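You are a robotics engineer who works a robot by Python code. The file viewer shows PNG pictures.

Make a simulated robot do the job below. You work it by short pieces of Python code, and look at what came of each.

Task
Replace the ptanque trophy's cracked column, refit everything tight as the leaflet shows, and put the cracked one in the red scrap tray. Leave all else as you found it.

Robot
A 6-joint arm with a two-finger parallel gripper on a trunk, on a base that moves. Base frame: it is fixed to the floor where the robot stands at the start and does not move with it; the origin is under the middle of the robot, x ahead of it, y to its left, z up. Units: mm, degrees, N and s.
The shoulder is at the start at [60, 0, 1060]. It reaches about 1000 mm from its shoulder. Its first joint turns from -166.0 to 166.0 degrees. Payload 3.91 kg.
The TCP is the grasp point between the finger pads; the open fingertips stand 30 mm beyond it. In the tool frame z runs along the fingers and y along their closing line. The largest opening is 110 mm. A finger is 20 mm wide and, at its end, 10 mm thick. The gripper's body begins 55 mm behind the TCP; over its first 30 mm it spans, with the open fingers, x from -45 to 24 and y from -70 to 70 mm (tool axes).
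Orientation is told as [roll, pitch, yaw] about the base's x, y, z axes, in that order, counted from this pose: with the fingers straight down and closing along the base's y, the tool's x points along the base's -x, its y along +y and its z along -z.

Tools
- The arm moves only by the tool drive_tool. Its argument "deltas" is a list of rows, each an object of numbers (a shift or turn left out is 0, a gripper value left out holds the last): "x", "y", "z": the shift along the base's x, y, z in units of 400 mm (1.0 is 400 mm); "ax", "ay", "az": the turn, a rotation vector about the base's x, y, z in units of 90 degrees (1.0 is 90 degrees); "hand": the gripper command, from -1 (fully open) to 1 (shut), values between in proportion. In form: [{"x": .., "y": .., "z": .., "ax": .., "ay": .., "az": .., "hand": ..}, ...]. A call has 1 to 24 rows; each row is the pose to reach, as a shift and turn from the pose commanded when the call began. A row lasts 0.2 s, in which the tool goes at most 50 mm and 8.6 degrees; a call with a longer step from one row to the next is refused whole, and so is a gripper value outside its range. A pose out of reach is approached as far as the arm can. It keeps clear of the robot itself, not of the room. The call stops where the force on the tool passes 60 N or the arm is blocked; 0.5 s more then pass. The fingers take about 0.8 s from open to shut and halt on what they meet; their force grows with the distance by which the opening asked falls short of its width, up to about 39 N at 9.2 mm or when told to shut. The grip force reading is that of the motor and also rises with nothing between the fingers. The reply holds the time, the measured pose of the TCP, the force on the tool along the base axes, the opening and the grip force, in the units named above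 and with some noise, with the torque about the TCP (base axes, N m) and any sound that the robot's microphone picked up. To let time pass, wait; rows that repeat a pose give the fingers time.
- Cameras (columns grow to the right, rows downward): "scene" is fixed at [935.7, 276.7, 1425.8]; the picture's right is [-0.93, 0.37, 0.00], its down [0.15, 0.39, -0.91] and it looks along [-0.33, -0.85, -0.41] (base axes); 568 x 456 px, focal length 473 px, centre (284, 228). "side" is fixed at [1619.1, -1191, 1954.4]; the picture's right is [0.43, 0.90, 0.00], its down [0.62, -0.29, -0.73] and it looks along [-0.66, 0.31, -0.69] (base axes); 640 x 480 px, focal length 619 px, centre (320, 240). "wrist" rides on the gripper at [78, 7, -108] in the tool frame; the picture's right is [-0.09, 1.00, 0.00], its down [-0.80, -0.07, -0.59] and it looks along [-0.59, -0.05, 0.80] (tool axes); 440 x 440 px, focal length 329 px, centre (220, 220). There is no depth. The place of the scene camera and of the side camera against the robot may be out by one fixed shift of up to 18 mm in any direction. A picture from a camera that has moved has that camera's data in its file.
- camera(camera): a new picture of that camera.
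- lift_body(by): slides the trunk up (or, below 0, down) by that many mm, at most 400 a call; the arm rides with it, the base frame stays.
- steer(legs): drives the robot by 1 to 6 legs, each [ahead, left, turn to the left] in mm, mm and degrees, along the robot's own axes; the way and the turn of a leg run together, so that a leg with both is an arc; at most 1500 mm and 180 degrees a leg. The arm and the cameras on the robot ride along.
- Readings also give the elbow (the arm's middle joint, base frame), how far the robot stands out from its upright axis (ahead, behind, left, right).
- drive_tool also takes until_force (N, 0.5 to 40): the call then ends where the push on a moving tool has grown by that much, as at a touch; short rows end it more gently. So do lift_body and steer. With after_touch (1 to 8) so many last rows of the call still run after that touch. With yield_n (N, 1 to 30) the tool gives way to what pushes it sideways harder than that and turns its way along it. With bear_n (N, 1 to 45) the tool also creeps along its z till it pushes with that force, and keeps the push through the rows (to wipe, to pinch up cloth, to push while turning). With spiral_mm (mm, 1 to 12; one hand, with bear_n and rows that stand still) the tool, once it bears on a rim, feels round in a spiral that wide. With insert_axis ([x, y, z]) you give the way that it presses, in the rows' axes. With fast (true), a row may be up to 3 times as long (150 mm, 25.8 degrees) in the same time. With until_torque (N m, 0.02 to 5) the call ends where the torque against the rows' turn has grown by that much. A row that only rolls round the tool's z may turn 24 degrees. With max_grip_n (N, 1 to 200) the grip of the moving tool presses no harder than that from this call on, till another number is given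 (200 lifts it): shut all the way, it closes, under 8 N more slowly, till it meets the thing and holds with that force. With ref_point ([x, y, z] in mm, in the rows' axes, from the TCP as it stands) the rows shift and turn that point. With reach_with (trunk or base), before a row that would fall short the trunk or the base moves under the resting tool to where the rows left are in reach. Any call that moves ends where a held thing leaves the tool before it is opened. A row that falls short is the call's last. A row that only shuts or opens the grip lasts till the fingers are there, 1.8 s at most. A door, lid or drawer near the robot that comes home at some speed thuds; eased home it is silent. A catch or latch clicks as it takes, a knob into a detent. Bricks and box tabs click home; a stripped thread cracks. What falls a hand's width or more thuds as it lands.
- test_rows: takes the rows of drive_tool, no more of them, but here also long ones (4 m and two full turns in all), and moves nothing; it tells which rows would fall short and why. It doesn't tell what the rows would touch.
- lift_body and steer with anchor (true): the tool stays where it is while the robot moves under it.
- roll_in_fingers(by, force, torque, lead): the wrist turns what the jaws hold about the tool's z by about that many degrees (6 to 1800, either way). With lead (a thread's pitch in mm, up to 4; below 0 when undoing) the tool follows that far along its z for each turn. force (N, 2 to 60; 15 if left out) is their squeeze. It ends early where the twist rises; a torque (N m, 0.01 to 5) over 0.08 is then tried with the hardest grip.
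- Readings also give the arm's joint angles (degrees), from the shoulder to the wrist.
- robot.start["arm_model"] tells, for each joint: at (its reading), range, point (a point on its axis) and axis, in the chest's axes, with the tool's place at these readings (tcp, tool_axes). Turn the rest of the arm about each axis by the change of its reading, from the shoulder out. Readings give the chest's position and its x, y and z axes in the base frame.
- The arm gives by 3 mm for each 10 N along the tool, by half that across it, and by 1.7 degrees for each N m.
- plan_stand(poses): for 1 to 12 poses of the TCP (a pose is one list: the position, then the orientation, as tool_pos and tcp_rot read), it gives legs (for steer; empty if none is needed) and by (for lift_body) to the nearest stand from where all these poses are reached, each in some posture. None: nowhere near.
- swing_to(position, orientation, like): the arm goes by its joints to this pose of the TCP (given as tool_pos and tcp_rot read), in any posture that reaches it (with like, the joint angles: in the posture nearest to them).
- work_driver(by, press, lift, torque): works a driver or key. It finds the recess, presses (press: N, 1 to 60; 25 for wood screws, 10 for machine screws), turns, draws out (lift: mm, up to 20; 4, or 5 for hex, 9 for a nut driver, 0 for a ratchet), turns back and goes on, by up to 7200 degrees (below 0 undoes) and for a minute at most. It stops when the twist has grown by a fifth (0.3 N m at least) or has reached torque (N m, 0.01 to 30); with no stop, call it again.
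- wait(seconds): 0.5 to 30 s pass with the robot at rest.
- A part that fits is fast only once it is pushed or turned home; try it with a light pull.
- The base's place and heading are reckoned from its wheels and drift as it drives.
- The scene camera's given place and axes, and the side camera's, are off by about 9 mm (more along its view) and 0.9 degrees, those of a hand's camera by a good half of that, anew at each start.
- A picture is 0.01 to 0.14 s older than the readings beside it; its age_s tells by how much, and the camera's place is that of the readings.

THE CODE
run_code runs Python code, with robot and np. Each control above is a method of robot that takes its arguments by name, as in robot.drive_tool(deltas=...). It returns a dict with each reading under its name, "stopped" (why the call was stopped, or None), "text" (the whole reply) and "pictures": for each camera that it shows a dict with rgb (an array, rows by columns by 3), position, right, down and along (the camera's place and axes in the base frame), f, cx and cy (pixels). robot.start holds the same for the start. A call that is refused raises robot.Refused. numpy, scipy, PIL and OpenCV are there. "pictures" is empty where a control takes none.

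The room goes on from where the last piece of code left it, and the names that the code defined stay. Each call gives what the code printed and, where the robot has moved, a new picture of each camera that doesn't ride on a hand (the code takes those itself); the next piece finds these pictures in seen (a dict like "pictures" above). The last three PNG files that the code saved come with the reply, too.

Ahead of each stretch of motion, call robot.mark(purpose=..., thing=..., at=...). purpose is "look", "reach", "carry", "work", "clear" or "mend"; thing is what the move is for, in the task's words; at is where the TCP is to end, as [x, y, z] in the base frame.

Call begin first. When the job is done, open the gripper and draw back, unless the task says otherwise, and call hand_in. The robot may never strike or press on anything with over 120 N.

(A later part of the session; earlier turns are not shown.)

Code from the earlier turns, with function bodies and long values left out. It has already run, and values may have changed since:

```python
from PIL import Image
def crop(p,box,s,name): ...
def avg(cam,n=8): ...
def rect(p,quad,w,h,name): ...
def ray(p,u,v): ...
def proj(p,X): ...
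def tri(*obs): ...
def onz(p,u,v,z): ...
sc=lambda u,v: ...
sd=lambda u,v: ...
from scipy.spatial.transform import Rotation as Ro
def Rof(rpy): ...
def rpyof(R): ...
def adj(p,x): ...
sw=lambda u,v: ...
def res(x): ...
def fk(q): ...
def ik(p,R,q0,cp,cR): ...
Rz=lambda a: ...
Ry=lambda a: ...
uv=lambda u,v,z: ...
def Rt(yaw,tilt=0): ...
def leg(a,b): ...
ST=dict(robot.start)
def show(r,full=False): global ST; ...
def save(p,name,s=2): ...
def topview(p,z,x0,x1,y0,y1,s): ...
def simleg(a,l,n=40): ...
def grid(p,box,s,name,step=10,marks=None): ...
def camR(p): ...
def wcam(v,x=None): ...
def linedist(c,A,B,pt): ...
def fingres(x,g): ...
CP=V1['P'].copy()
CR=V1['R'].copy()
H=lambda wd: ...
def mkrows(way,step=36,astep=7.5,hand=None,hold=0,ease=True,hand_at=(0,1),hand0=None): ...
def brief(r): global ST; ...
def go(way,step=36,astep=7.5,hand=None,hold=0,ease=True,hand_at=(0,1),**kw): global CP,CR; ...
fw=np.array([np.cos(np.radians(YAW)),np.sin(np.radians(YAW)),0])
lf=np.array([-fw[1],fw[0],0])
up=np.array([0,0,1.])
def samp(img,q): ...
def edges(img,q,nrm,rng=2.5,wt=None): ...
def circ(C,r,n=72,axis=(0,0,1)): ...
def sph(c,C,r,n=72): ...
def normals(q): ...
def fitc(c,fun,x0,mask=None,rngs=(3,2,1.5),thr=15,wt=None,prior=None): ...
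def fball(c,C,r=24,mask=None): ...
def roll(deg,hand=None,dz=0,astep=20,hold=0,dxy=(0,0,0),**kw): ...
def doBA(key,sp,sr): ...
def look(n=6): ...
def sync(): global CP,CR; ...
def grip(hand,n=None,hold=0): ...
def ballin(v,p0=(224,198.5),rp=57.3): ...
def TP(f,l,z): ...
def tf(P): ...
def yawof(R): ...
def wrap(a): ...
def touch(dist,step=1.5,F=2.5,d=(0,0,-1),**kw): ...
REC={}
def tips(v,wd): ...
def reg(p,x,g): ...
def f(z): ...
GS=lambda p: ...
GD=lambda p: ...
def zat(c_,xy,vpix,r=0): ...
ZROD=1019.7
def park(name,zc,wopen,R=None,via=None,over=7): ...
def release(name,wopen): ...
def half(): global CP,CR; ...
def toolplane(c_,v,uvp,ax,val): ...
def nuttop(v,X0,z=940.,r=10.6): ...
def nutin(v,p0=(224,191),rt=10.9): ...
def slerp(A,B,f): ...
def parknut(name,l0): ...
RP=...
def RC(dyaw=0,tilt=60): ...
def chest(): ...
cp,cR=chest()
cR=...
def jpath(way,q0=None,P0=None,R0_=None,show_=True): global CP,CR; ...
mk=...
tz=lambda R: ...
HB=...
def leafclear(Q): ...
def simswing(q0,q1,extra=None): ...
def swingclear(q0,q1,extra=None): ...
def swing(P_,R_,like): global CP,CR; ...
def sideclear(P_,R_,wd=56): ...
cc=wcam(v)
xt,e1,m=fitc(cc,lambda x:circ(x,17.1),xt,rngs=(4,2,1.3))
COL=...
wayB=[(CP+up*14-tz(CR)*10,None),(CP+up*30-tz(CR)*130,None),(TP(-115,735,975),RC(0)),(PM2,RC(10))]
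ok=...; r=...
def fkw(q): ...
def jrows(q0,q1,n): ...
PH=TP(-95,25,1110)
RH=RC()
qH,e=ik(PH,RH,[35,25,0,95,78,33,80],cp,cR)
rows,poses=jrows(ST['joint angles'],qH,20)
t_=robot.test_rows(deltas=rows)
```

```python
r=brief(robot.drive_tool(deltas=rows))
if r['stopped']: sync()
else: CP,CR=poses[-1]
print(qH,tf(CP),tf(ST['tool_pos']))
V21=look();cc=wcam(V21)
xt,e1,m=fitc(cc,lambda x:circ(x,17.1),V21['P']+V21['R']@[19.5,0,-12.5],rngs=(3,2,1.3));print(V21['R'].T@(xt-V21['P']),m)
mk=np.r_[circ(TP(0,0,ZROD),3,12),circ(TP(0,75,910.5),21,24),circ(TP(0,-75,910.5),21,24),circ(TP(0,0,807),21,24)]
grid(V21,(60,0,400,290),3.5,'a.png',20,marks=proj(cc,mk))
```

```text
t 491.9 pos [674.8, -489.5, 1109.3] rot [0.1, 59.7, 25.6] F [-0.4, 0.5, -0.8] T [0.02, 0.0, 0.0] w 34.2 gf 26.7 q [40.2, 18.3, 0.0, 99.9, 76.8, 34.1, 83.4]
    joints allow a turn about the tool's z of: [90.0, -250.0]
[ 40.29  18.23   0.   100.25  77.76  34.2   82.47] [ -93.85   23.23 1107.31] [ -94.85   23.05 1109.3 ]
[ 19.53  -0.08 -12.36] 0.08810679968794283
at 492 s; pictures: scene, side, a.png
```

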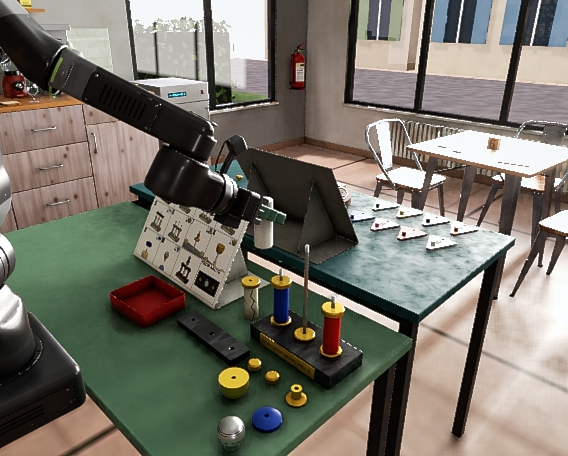

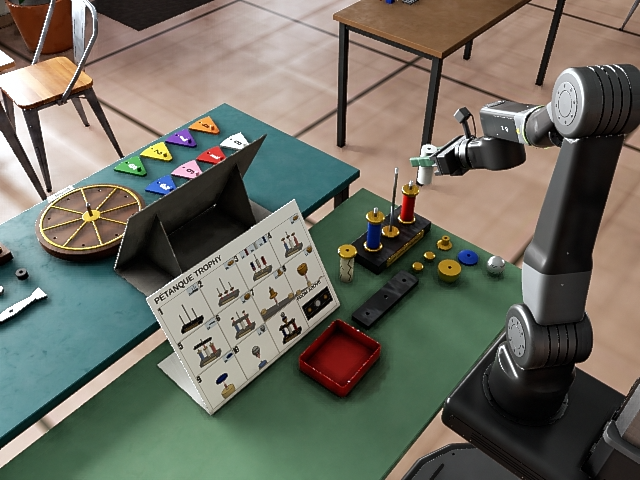

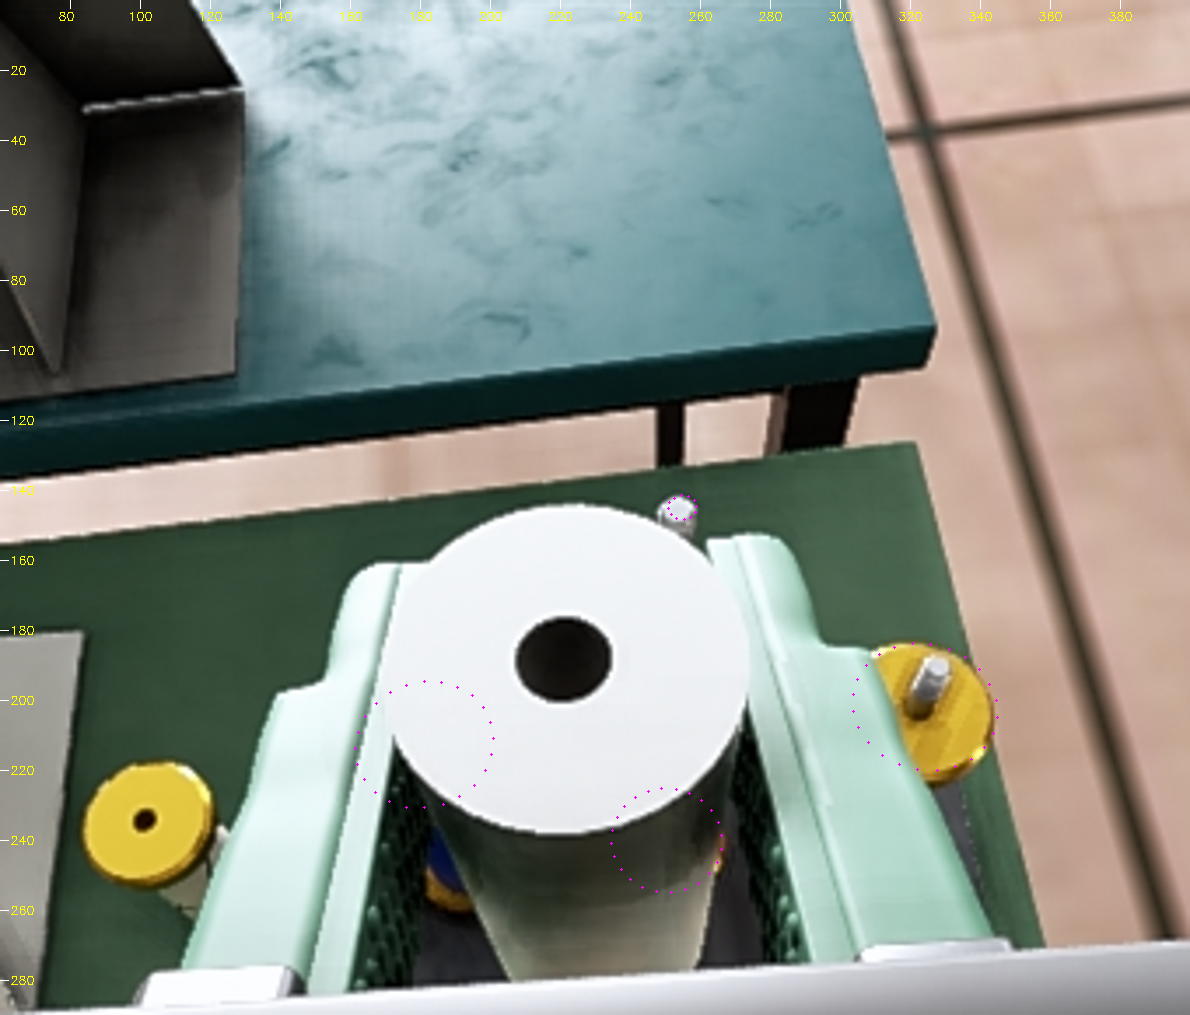

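```python
half()
go([(TP(-8,1,1112),RC()),(TP(0.5,-0.4,1106),RC()),(TP(0.5,-0.4,1091),RC())],step=22)
V22=look();cc=wcam(V22);S9=avg('scene',10);D9=avg('side',10)
def rerr(v,R_): return np.degrees(Ro.from_matrix(v['R']@R_.T).as_rotvec())@np.array([fw,lf,up]).T
top_t=np.array([19.52,-0.05,-12.43]);ax_t=REC['new_on']['R'].T@up;bot_t=top_t-90*ax_t
print('tool',tf(V22['P']),rerr(V22,RC()),'bottom',tf(V22['P']+V22['R']@bot_t))
Image.fromarray(np.hstack([grid(S9,(290,215,325,275),16,None,5),grid(D9,(380,135,415,195),16,None,5)])).save('a.png')
```

```text
t 494.4 pos [579.4, -510.2, 1090.0] rot [0.0, 60.1, 25.7] F [-0.3, 0.6, -0.8] T [-0.02, -0.01, -0.01] w 34.2 gf 26.8 q [34.6, 29.7, 0.0, 87.5, 77.1, 29.6, 86.5]
    joints allow a turn about the tool's z of: [80.0, -260.0]
tool [   0.13    0.49 1090.  ] [ 0.  -0.1  0.1] bottom [  -0.92    0.93 1023.12]
at 494 s; pictures: scene, side, a.png
```

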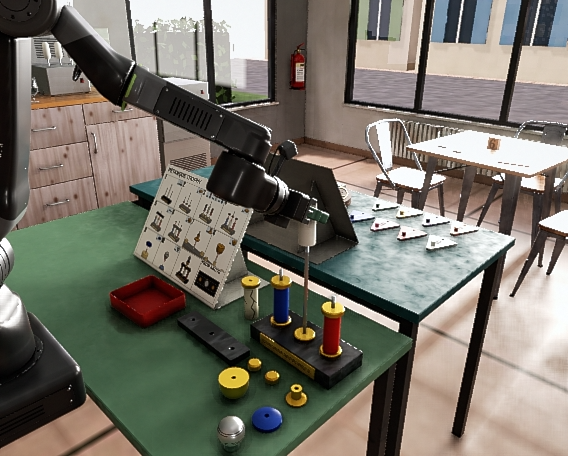

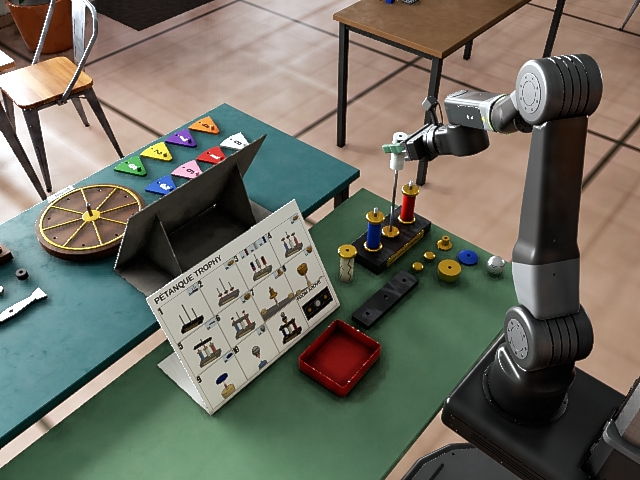

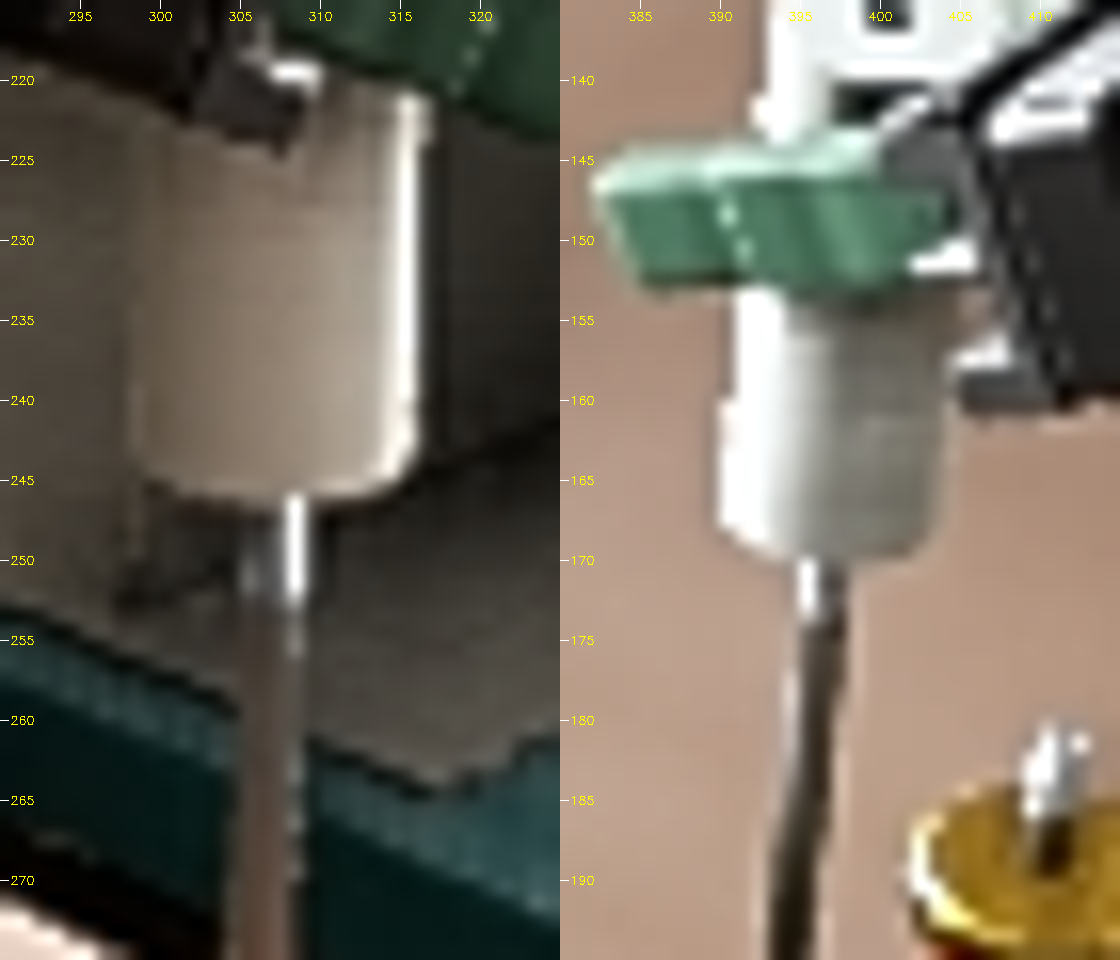

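```python
r=go([(CP-lf*0.7-up*3,None),(CP-lf*0.7-up*18,None)],step=1.5,ease=False,until_force=3.5)
print(tf(ST['tool_pos']))
```

```text
t 497.4 pos [578.2, -509.9, 1071.4] rot [-0.1, 60.1, 25.6] F [-0.8, -0.3, -0.7] T [0.01, 0.02, 0.02] w 34.2 gf 26.4 q [35.3, 31.6, 0.0, 88.1, 81.4, 29.8, 81.1]
    joints allow a turn about the tool's z of: [90.0, -250.0]
[   1.08   -0.29 1071.4 ]
at 497 s; pictures: scene, side
```

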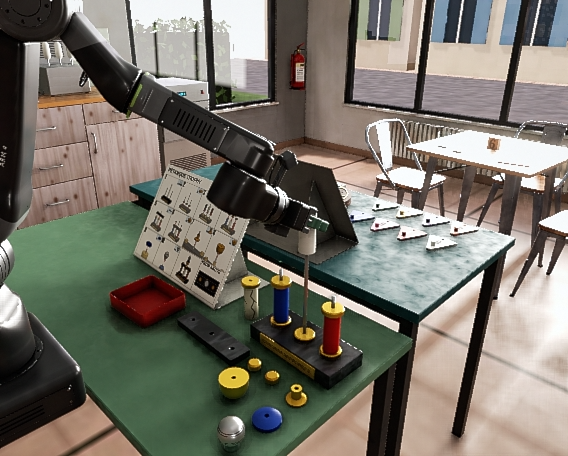

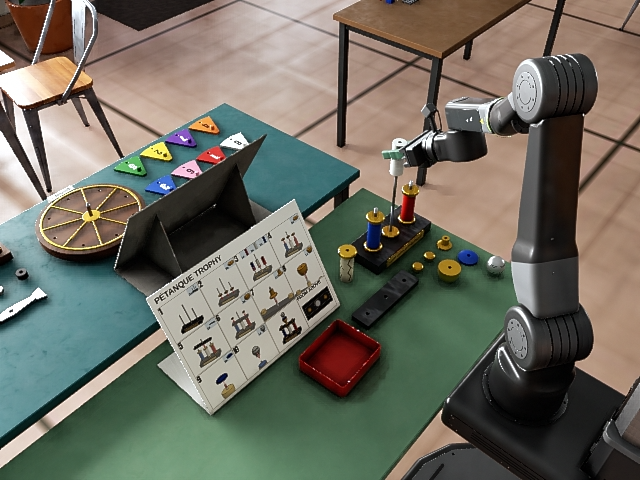

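```python
r=go([(CP-up*191,None)],step=10,until_force=8)
print(tf(ST['tool_pos']))
if not r['stopped']:
    r=touch(13,1.5,3.5);print(tf(ST['tool_pos']))
v=look();cc=wcam(v);REC['new_seated']=v
xt,e1,m=fitc(cc,lambda x:circ(x,17.1),v['P']+v['R']@top_t,rngs=(3,2,1.3));print(v['R'].T@(xt-v['P']),tf(xt),m)
grid(v,(110,60,350,290),4,'a.png',10)
grid(avg('scene',4),(255,226,355,366),7,'b.png',5)
```

```text
t 505.4 pos [579.7, -509.9, 880.9] rot [-0.1, 60.1, 25.6] F [-0.4, -0.1, -0.9] T [0.02, 0.05, -0.01] w 34.2 gf 26.9 q [40.4, 55.8, 0.0, 90.4, 116.9, 38.4, 34.8]
    joints allow a turn about the tool's z of: [130.0, -200.0]
[ -0.27   0.35 880.9 ]
t 507.4 pos [578.2, -510.3, 872.3] rot [0.0, 60.0, 25.7] F [-3.2, -0.1, 1.9] T [0.01, 0.0, 0.03] w 34.2 gf 26.1 q [40.6, 56.9, 0.0, 90.3, 117.9, 38.8, 33.3]
    joints allow a turn about the tool's z of: [140.0, -200.0] | stopped in row 8: the force on the tool changed by as much as was asked; the commanded pose now lies on the row's line, as far along as the tool got
[  1.25   0.07 872.3 ]
[ 19.51  -0.06 -12.33] [  0.33   0.12 895.37] 0.09771055992911915
at 507 s; pictures: scene, side, a.png, b.png
```

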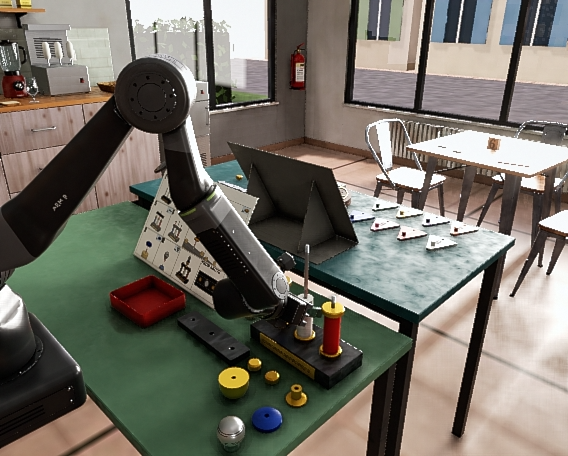

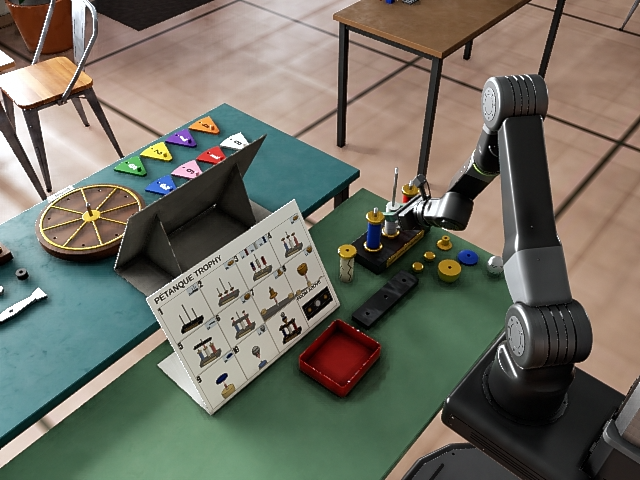

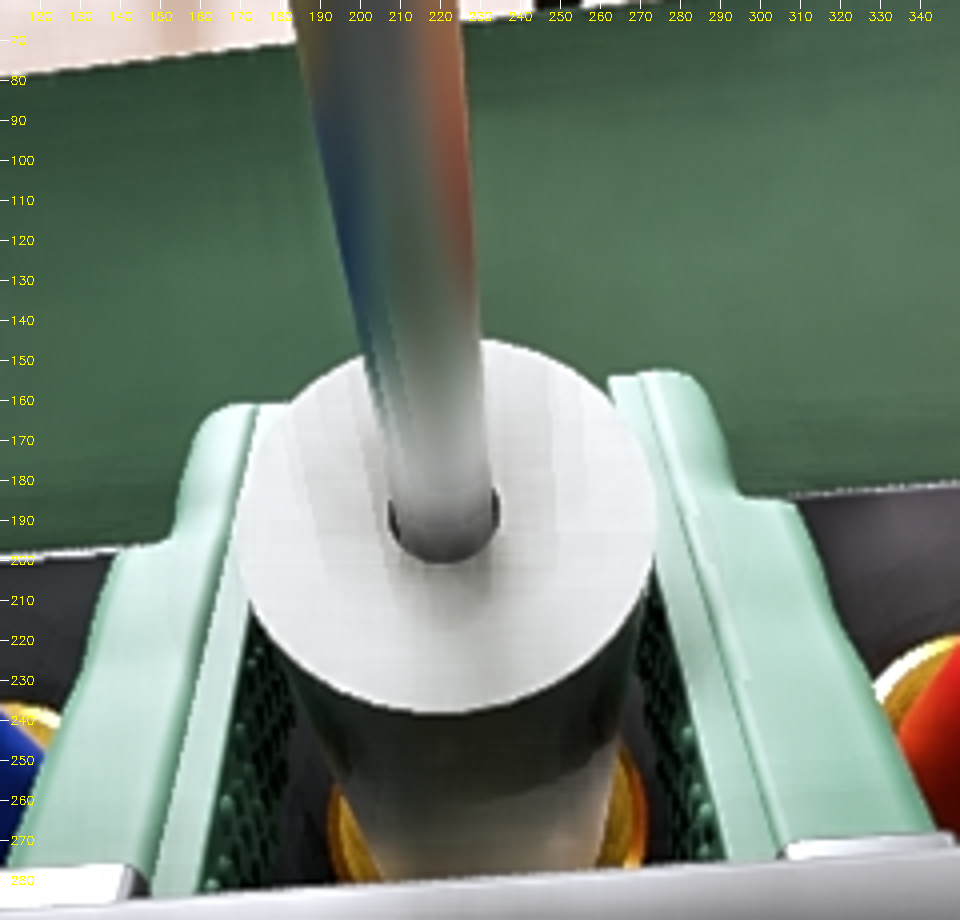

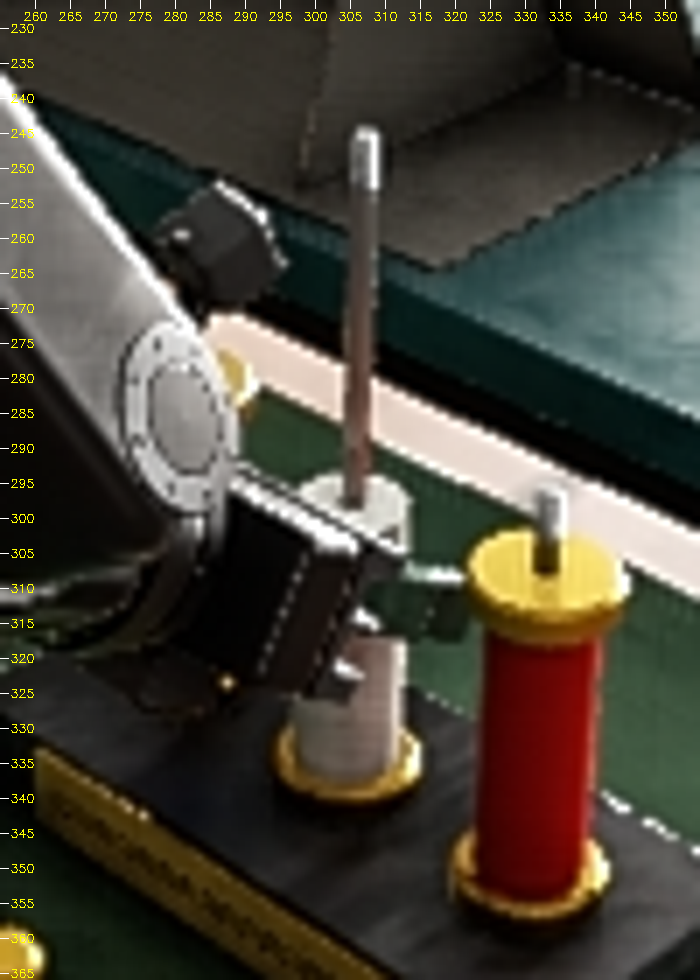

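```python
release("new white column",52)
def ringfit(v,X0,rr=20.6):
    cc=wcam(v);x,e,m=fitc(cc,lambda x:circ(x,rr),X0,rngs=(4,2,1.3),thr=8,mask=lambda q:(q[:,1]>proj(cc,X0)[1]-8)|(np.abs(q[:,0]-proj(cc,X0)[0])<25));return x,e,m
v=REC['col_park'];XR,e,m=ringfit(v,v['P']+up*37.6);print(tf(XR),m)
RR=RC(18);GR=XR-up*5.5
robot.mark(purpose='reach',thing="top ring of the middle column",at=GR.tolist())
go([(CP-tz(CR)*92,None),(TP(-88,110,912),RC(12)),(GR-tz(RR)*60,RR)],step=30,hand=H(60),hand_at=(.45,1))
V23=look();XR2,e,m=ringfit(V23,XR);print(tf(XR2),m,tf(V23['P']))
grid(V23,(100,30,440,290),3.5,'a.png',20,marks=e)
```

```text
t 508.2 pos [578.7, -510.5, 872.9] rot [-0.1, 60.0, 25.7] F [-0.4, 0.5, -0.6] T [-0.02, 0.01, -0.03] w 51.9 gf 0.0 q [40.6, 56.9, 0.0, 90.4, 117.9, 38.8, 33.4]
    mean force: [-1.39, 0.31, 0.67] | joints allow a turn about the tool's z of: [140.0, -200.0]
[  0.1  181.32 861.89] 0.08299902711476999
t 510.9 pos [695.0, -637.1, 886.4] rot [-0.5, 60.2, 43.2] F [0.7, -0.7, 0.1] T [-0.01, 0.0, 0.0] w 59.6 gf 0.0 q [31.0, 52.3, 0.0, 105.8, 118.7, 47.4, 22.4]
    joints allow a turn about the tool's z of: [150.0, -190.0]
[ -0.62 180.35 865.09] 0.16058695688767274 [-49.29 164.89 886.4 ]
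at 511 s; pictures: scene, side, a.png
```

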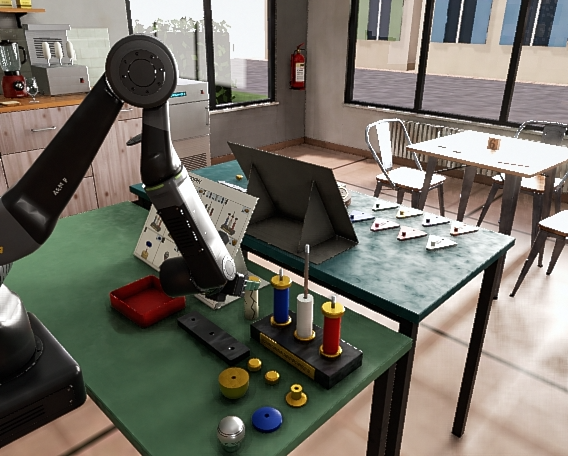

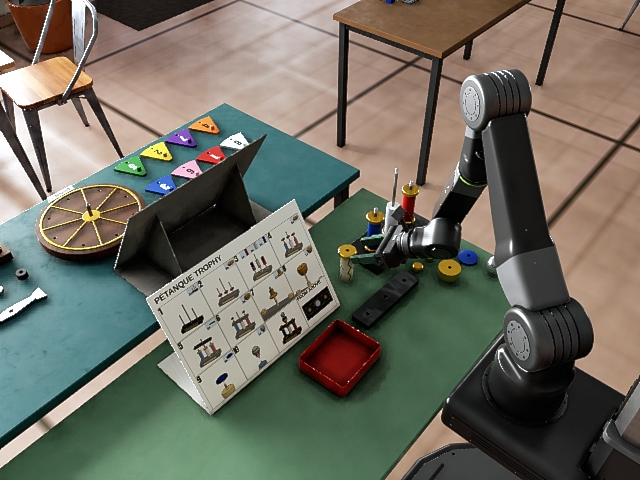

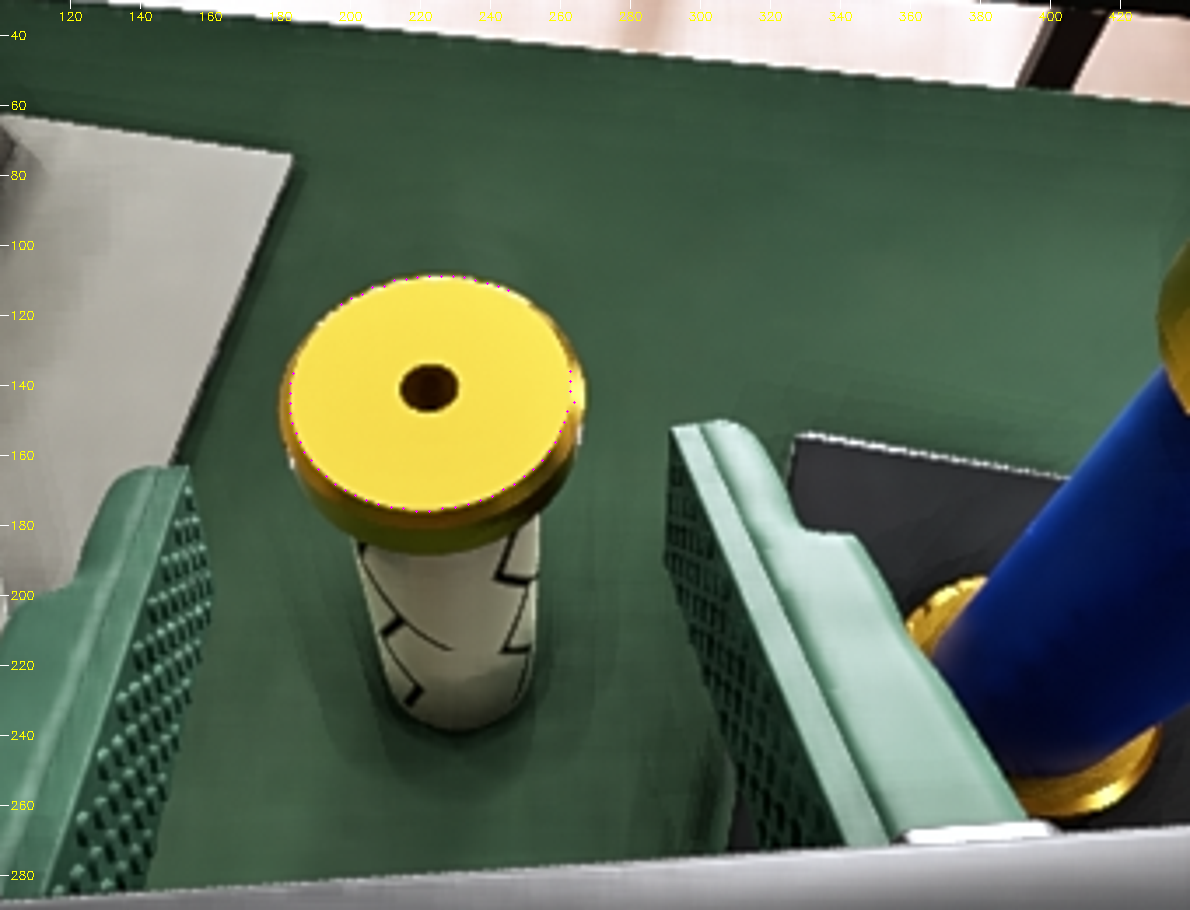

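```python
half();GR=TP(0.5,181.2,857)
go([(GR,RR)],step=18,hand=H(56))
v=look(4);x,e,m=ringfit(v,XR);dd=v['R'].T@(x-v['P']);print(tf(x),tf(v['P']),dd,m)
assert abs(dd[1])<2 and m<.3
r=grip(1,20,hold=1);REC['ring_on']=look();v=REC['ring_on'];x,e,m=ringfit(v,x);print(tf(x),tf(v['P']),v['R'].T@(x-v['P']),m,rerr(v,RR))
assert 42<r['grip_width']<48
robot.mark(purpose='carry',thing="top ring (onto the middle rod)",at=TP(0,0,905).tolist())
go([(CP+up*40,None),(TP(-12,150,1020),RC(14)),(TP(-14,20,1056),RC(1)),(TP(-2,2,1054),RC())],step=30)
V24=look();x,e,m=ringfit(V24,V24['P']+V24['R']@v['R'].T@(x-v['P']));print(tf(x),tf(V24['P']),V24['R'].T@(x-V24['P']),m,rerr(V24,RC()))
Image.fromarray(np.hstack([grid(REC['ring_on'],(130,110,320,290),3.6,None),grid(V24,(130,110,320,290),3.6,None,marks=e)])).save('a.png')
grid(avg('scene',4),(255,206,355,346),7,'b.png',5)
```

```text
t 512.4 pos [658.1, -672.5, 857.3] rot [0.0, 60.1, 43.4] F [-0.3, -0.4, -0.1] T [-0.03, 0.0, 0.01] w 56.0 gf 0.0 q [25.7, 57.7, 0.0, 98.7, 123.1, 44.5, 22.7]
    joints allow a turn about the tool's z of: [150.0, -190.0]
[ -0.97 180.89 863.91] [ -0.72 180.87 857.3 ] [ 5.62 -0.09 -3.49] 0.07622281034074466
t 513.5 pos [657.6, -672.9, 857.7] rot [0.3, 60.0, 43.8] F [0.1, 0.2, -0.2] T [0.0, 0.01, 0.01] w 46.7 gf 17.9 q [25.7, 57.6, 0.0, 98.7, 123.3, 44.5, 22.6]
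    mean force: [-0.17, -0.07, 0.1] | joints allow a turn about the tool's z of: [150.0, -190.0]
[ -0.34 180.95 863.94] [ -0.1  181.01 857.7 ] [ 5.28  0.   -3.33] 0.14557954219984107 [-0.14 -0.05 -0.06]
t 516.3 pos [583.3, -510.5, 1055.2] rot [0.1, 60.1, 25.6] F [0.2, 0.8, -1.7] T [-0.02, -0.01, -0.02] w 46.7 gf 18.0 q [35.9, 33.1, 0.0, 89.3, 85.5, 29.8, 76.0]
    joints allow a turn about the tool's z of: [90.0, -250.0]
[  -3.45    2.48 1061.26] [  -3.26    2.45 1055.2 ] [ 5.16 -0.02 -3.18] 0.12272848162617314 [-0.05 -0.1  -0.09]
at 516 s; pictures: scene, side, a.png, b.png
```

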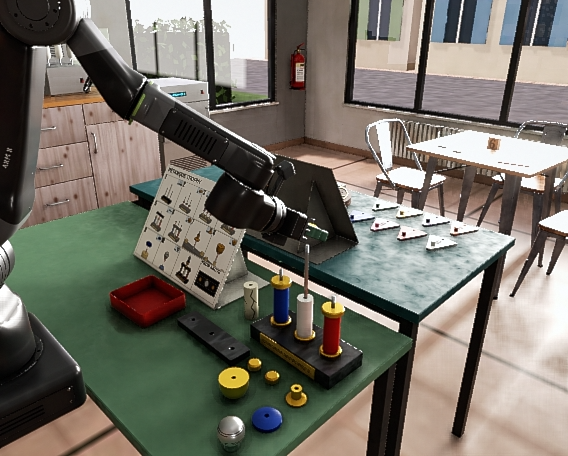

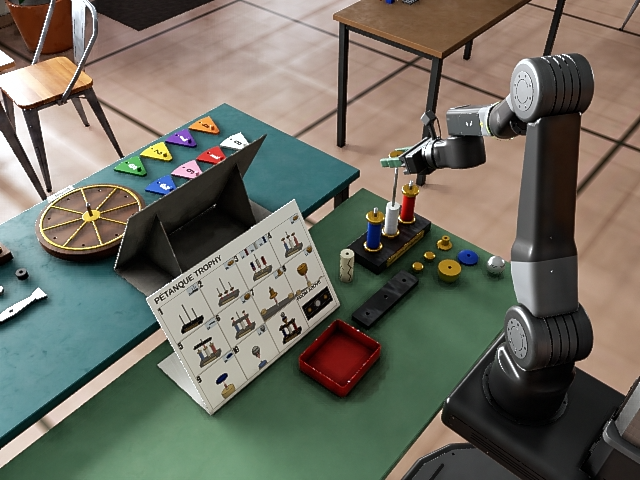

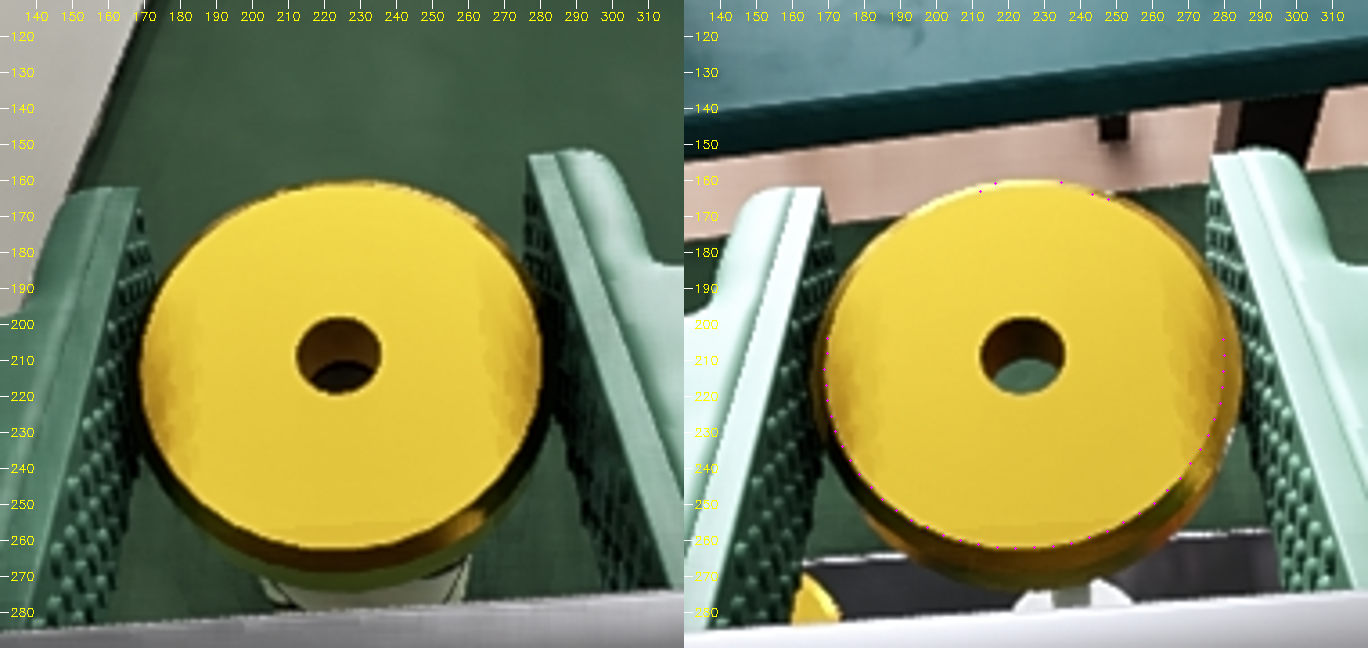

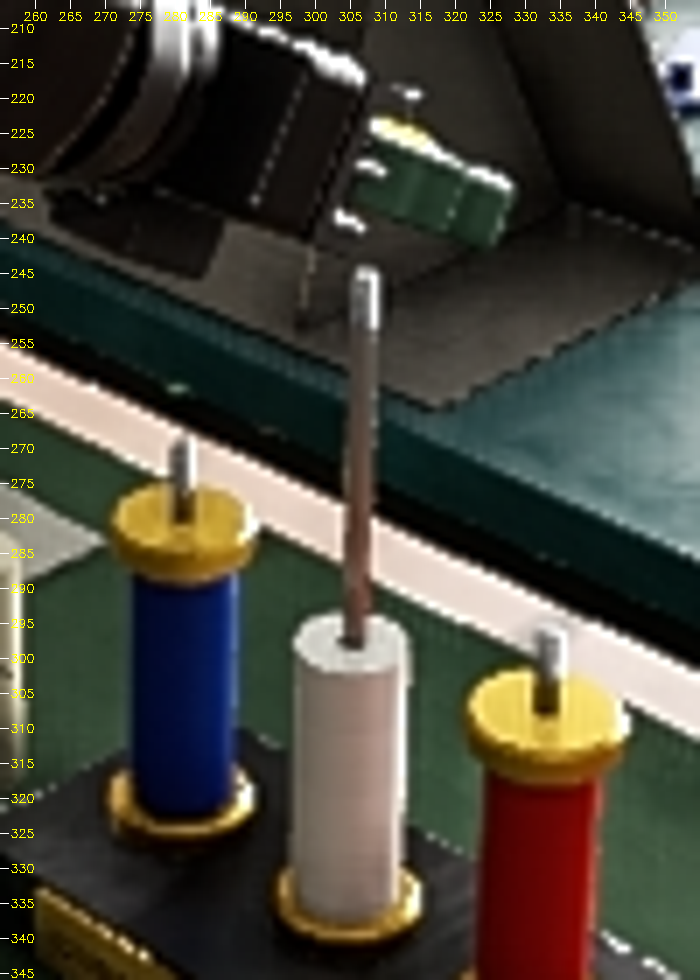

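```python
half()
go([(TP(0,-0.2,1043),RC()),(TP(0,-0.2,1029),RC())],step=12)
V25=look();cc=wcam(V25);ring_t=np.array([5.2,0,-3.25]);print(tf(V25['P']),tf(V25['P']+V25['R']@ring_t),rerr(V25,RC()))
grid(V25,(195,185,255,245),16,'a.png',5,marks=proj(cc,np.r_[circ(TP(-.3,-.2,ZROD),3,24),circ(V25['P']+V25['R']@ring_t,4.45,24)]))
```

```text
t 517.6 pos [579.5, -508.9, 1028.6] rot [0.1, 60.1, 25.6] F [0.7, -0.2, -0.6] T [0.0, 0.01, 0.01] w 46.7 gf 18.2 q [36.8, 36.4, 0.0, 89.6, 91.1, 30.5, 68.8]
    joints allow a turn about the tool's z of: [100.0, -240.0]
[  -0.53   -0.64 1028.6 ] [  -0.75   -0.63 1034.73] [-0.05 -0.1  -0.09]
at 518 s; pictures: scene, side, a.png
```

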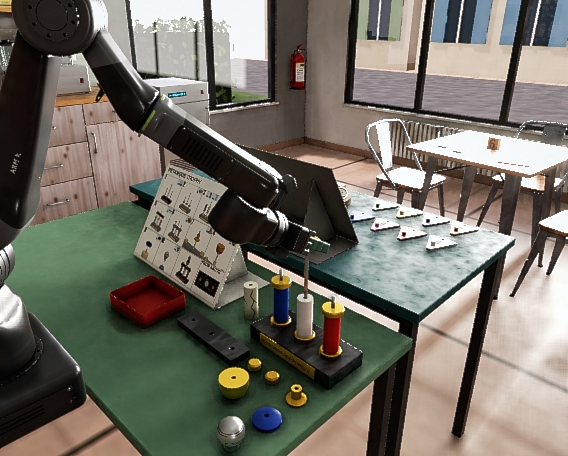

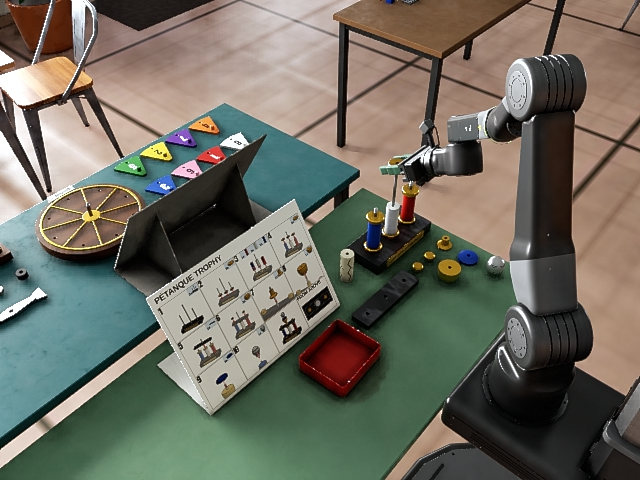

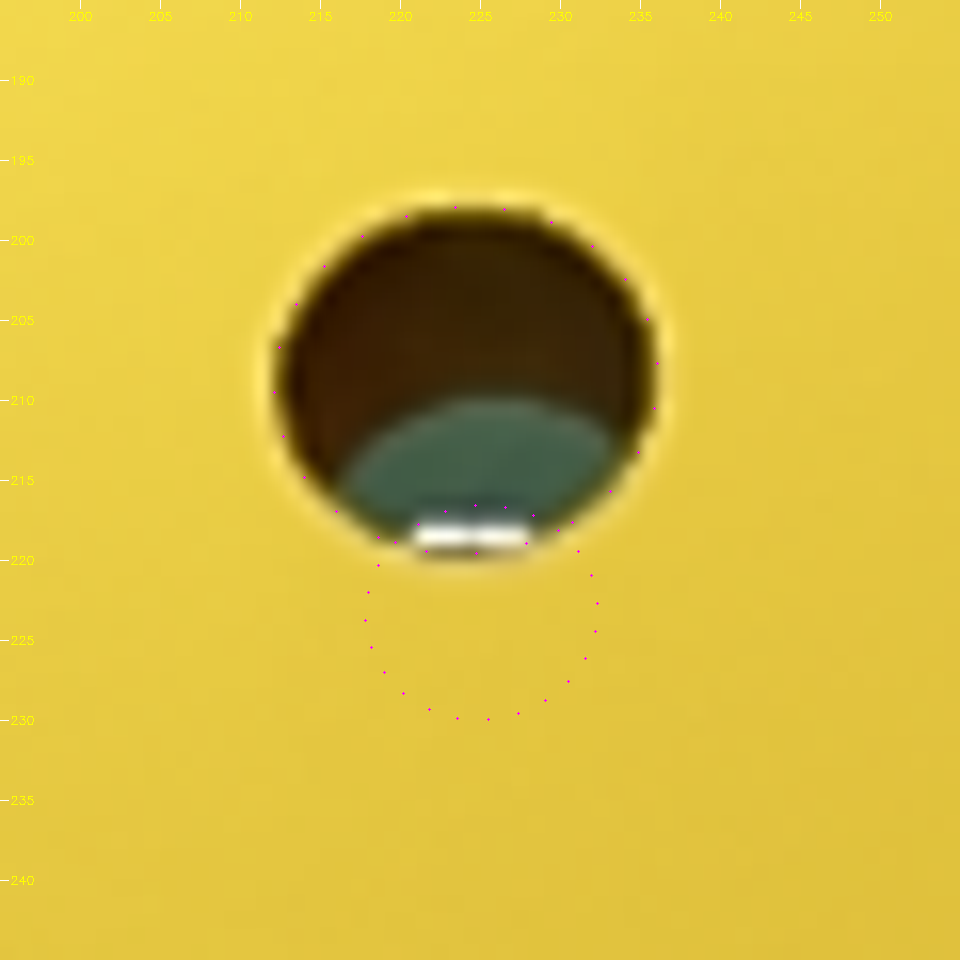

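```python
r=go([(CP-up*18,None)],step=1.5,ease=False,until_force=3.5);print(tf(ST['tool_pos']))
if not r['stopped']:
    r=go([(CP-up*(ST['tool_pos'][2]-911),None)],step=10,until_force=7);print(tf(ST['tool_pos']))
    if not r['stopped']:
        r=touch(14,1.5,3.5);print(tf(ST['tool_pos']))
v=look();REC['ring_seated']=v;x,e,m=ringfit(v,v['P']+v['R']@ring_t);print(tf(x),v['R'].T@(x-v['P']),m)
grid(v,(20,60,420,290),3,'a.png',20)
```

```text
t 520.2 pos [579.4, -509.3, 1011.3] rot [0.2, 60.1, 25.7] F [0.8, -2.2, -0.3] T [-0.01, 0.01, 0.0] w 46.7 gf 18.2 q [37.4, 38.4, 0.0, 90.0, 94.8, 31.1, 64.1]
    joints allow a turn about the tool's z of: [110.0, -230.0]
[  -0.26   -0.32 1011.3 ]
t 524.7 pos [579.8, -508.2, 910.3] rot [0.1, 60.1, 25.6] F [1.6, -0.4, 0.1] T [-0.03, 0.0, 0.0] w 46.7 gf 17.5 q [40.0, 51.7, 0.0, 90.9, 113.0, 36.4, 40.1]
    joints allow a turn about the tool's z of: [130.0, -210.0]
[ -1.1   -1.14 910.3 ]
t 526.5 pos [578.5, -509.4, 903.8] rot [0.1, 60.1, 25.6] F [0.8, -0.9, -1.1] T [-0.01, -0.04, 0.01] w 46.7 gf 18.2 q [40.1, 52.5, 0.0, 90.8, 113.8, 36.8, 39.0]
    joints allow a turn about the tool's z of: [130.0, -210.0] | stopped in row 7: the force on the tool changed by as much as was asked; the commanded pose now lies on the row's line, as far along as the tool got
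[  0.59  -0.62 903.8 ]
[  0.35  -0.62 910.07] [ 5.32  0.01 -3.33] 0.12731834095358754
at 527 s; pictures: scene, side, a.png
```

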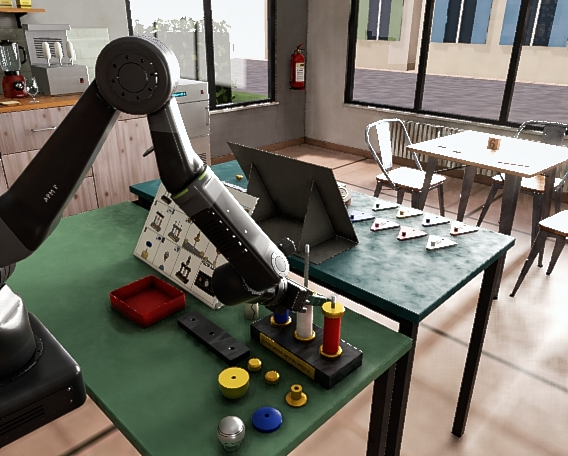

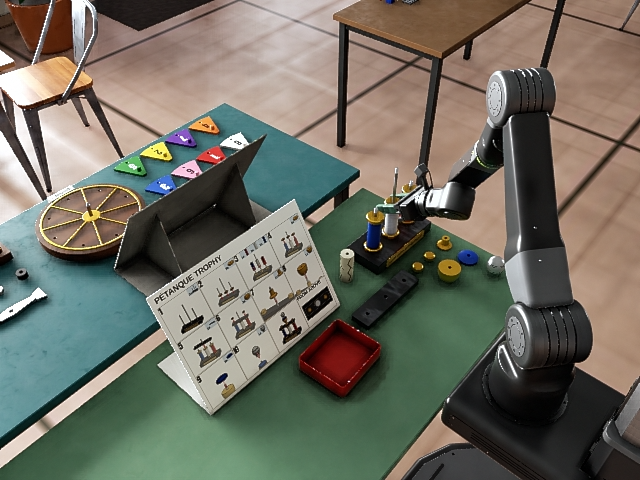

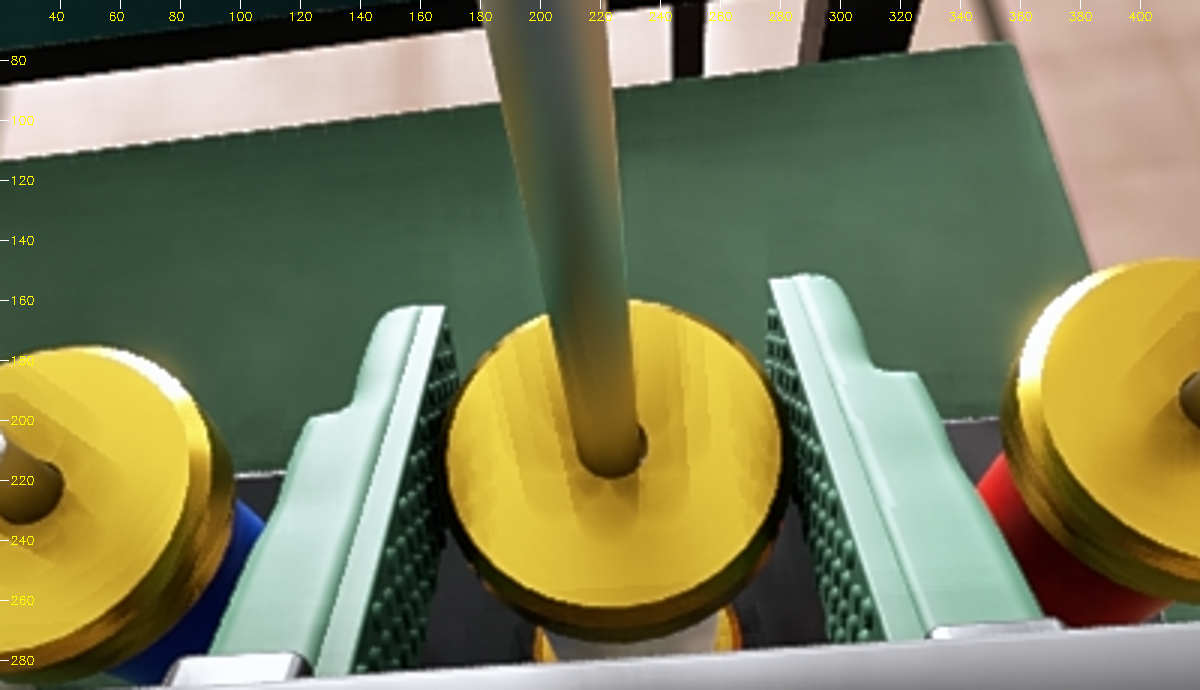

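```python
release("top ring",57)
PP=REC['plate_park'];print(tf(PP['P']),rerr(PP,RP))
robot.mark(purpose='reach',thing="trophy's top plate",at=PP['P'].tolist())
go([(CP-tz(CR)*85,None),(TP(-125,75,945),slerp(RC(),RP,.5)),(PP['P']+up*60,RP),(PP['P']+up*30,RP)],hand=H(70),hand_at=(.3,1))
V26=look();cc=wcam(V26);print(tf(V26['P']),rerr(V26,RP))
def holefit(v,X0,rr=5.6):
    cc=wcam(v);x,e,m=fitc(cc,lambda x:circ([x[0],x[1],X0[2]],x[2]),[X0[0],X0[1],rr],rngs=(3,2,1.3),thr=3);return np.r_[x[:2],X0[2]],x[2],m,e
ph_t=toolplane(wcam(REC['plate_off']),REC['plate_off'],(215.7,107),2,19.2);ph2_t=toolplane(wcam(REC['plate_off']),REC['plate_off'],(230.4,255.7),2,19.2);print(ph_t,ph2_t)
mk=np.r_[circ(PP['P']+PP['R']@ph_t,5.6,12),circ(PP['P']+PP['R']@ph2_t,5.6,12)]
v=dict(V26);v['rgb']=(255*(V26['rgb']/255.)**.5).astype(np.uint8)
grid(v,(120,0,330,290),4,'a.png',marks=proj(cc,mk))
```

```text
t 527.3 pos [578.0, -509.0, 903.8] rot [-0.1, 60.0, 25.5] F [0.3, 0.7, -0.7] T [-0.01, 0.0, 0.01] w 56.6 gf 0.0 q [40.1, 52.5, 0.0, 90.7, 113.6, 36.7, 39.2]
    mean force: [0.84, -0.76, 0.17] | joints allow a turn about the tool's z of: [130.0, -210.0]
[-124.51  137.27  793.6 ] [0.1 0.  0.1]
t 531.6 pos [752.1, -580.7, 823.8] rot [-0.2, 0.0, 115.5] F [0.2, 0.0, -0.3] T [0.0, 0.02, 0.01] w 69.3 gf 0.1 q [8.1, 50.3, 0.0, 102.4, -0.2, 27.3, 83.1]
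    joints allow a turn about the tool's z of: [90.0, -250.0]
[-125.16  138.69  823.8 ] [ 0.   0.2 -0.1]
[35.56 -0.37 19.2 ] [-39.47   0.12  19.2 ]
at 532 s; pictures: scene, side, a.png
```

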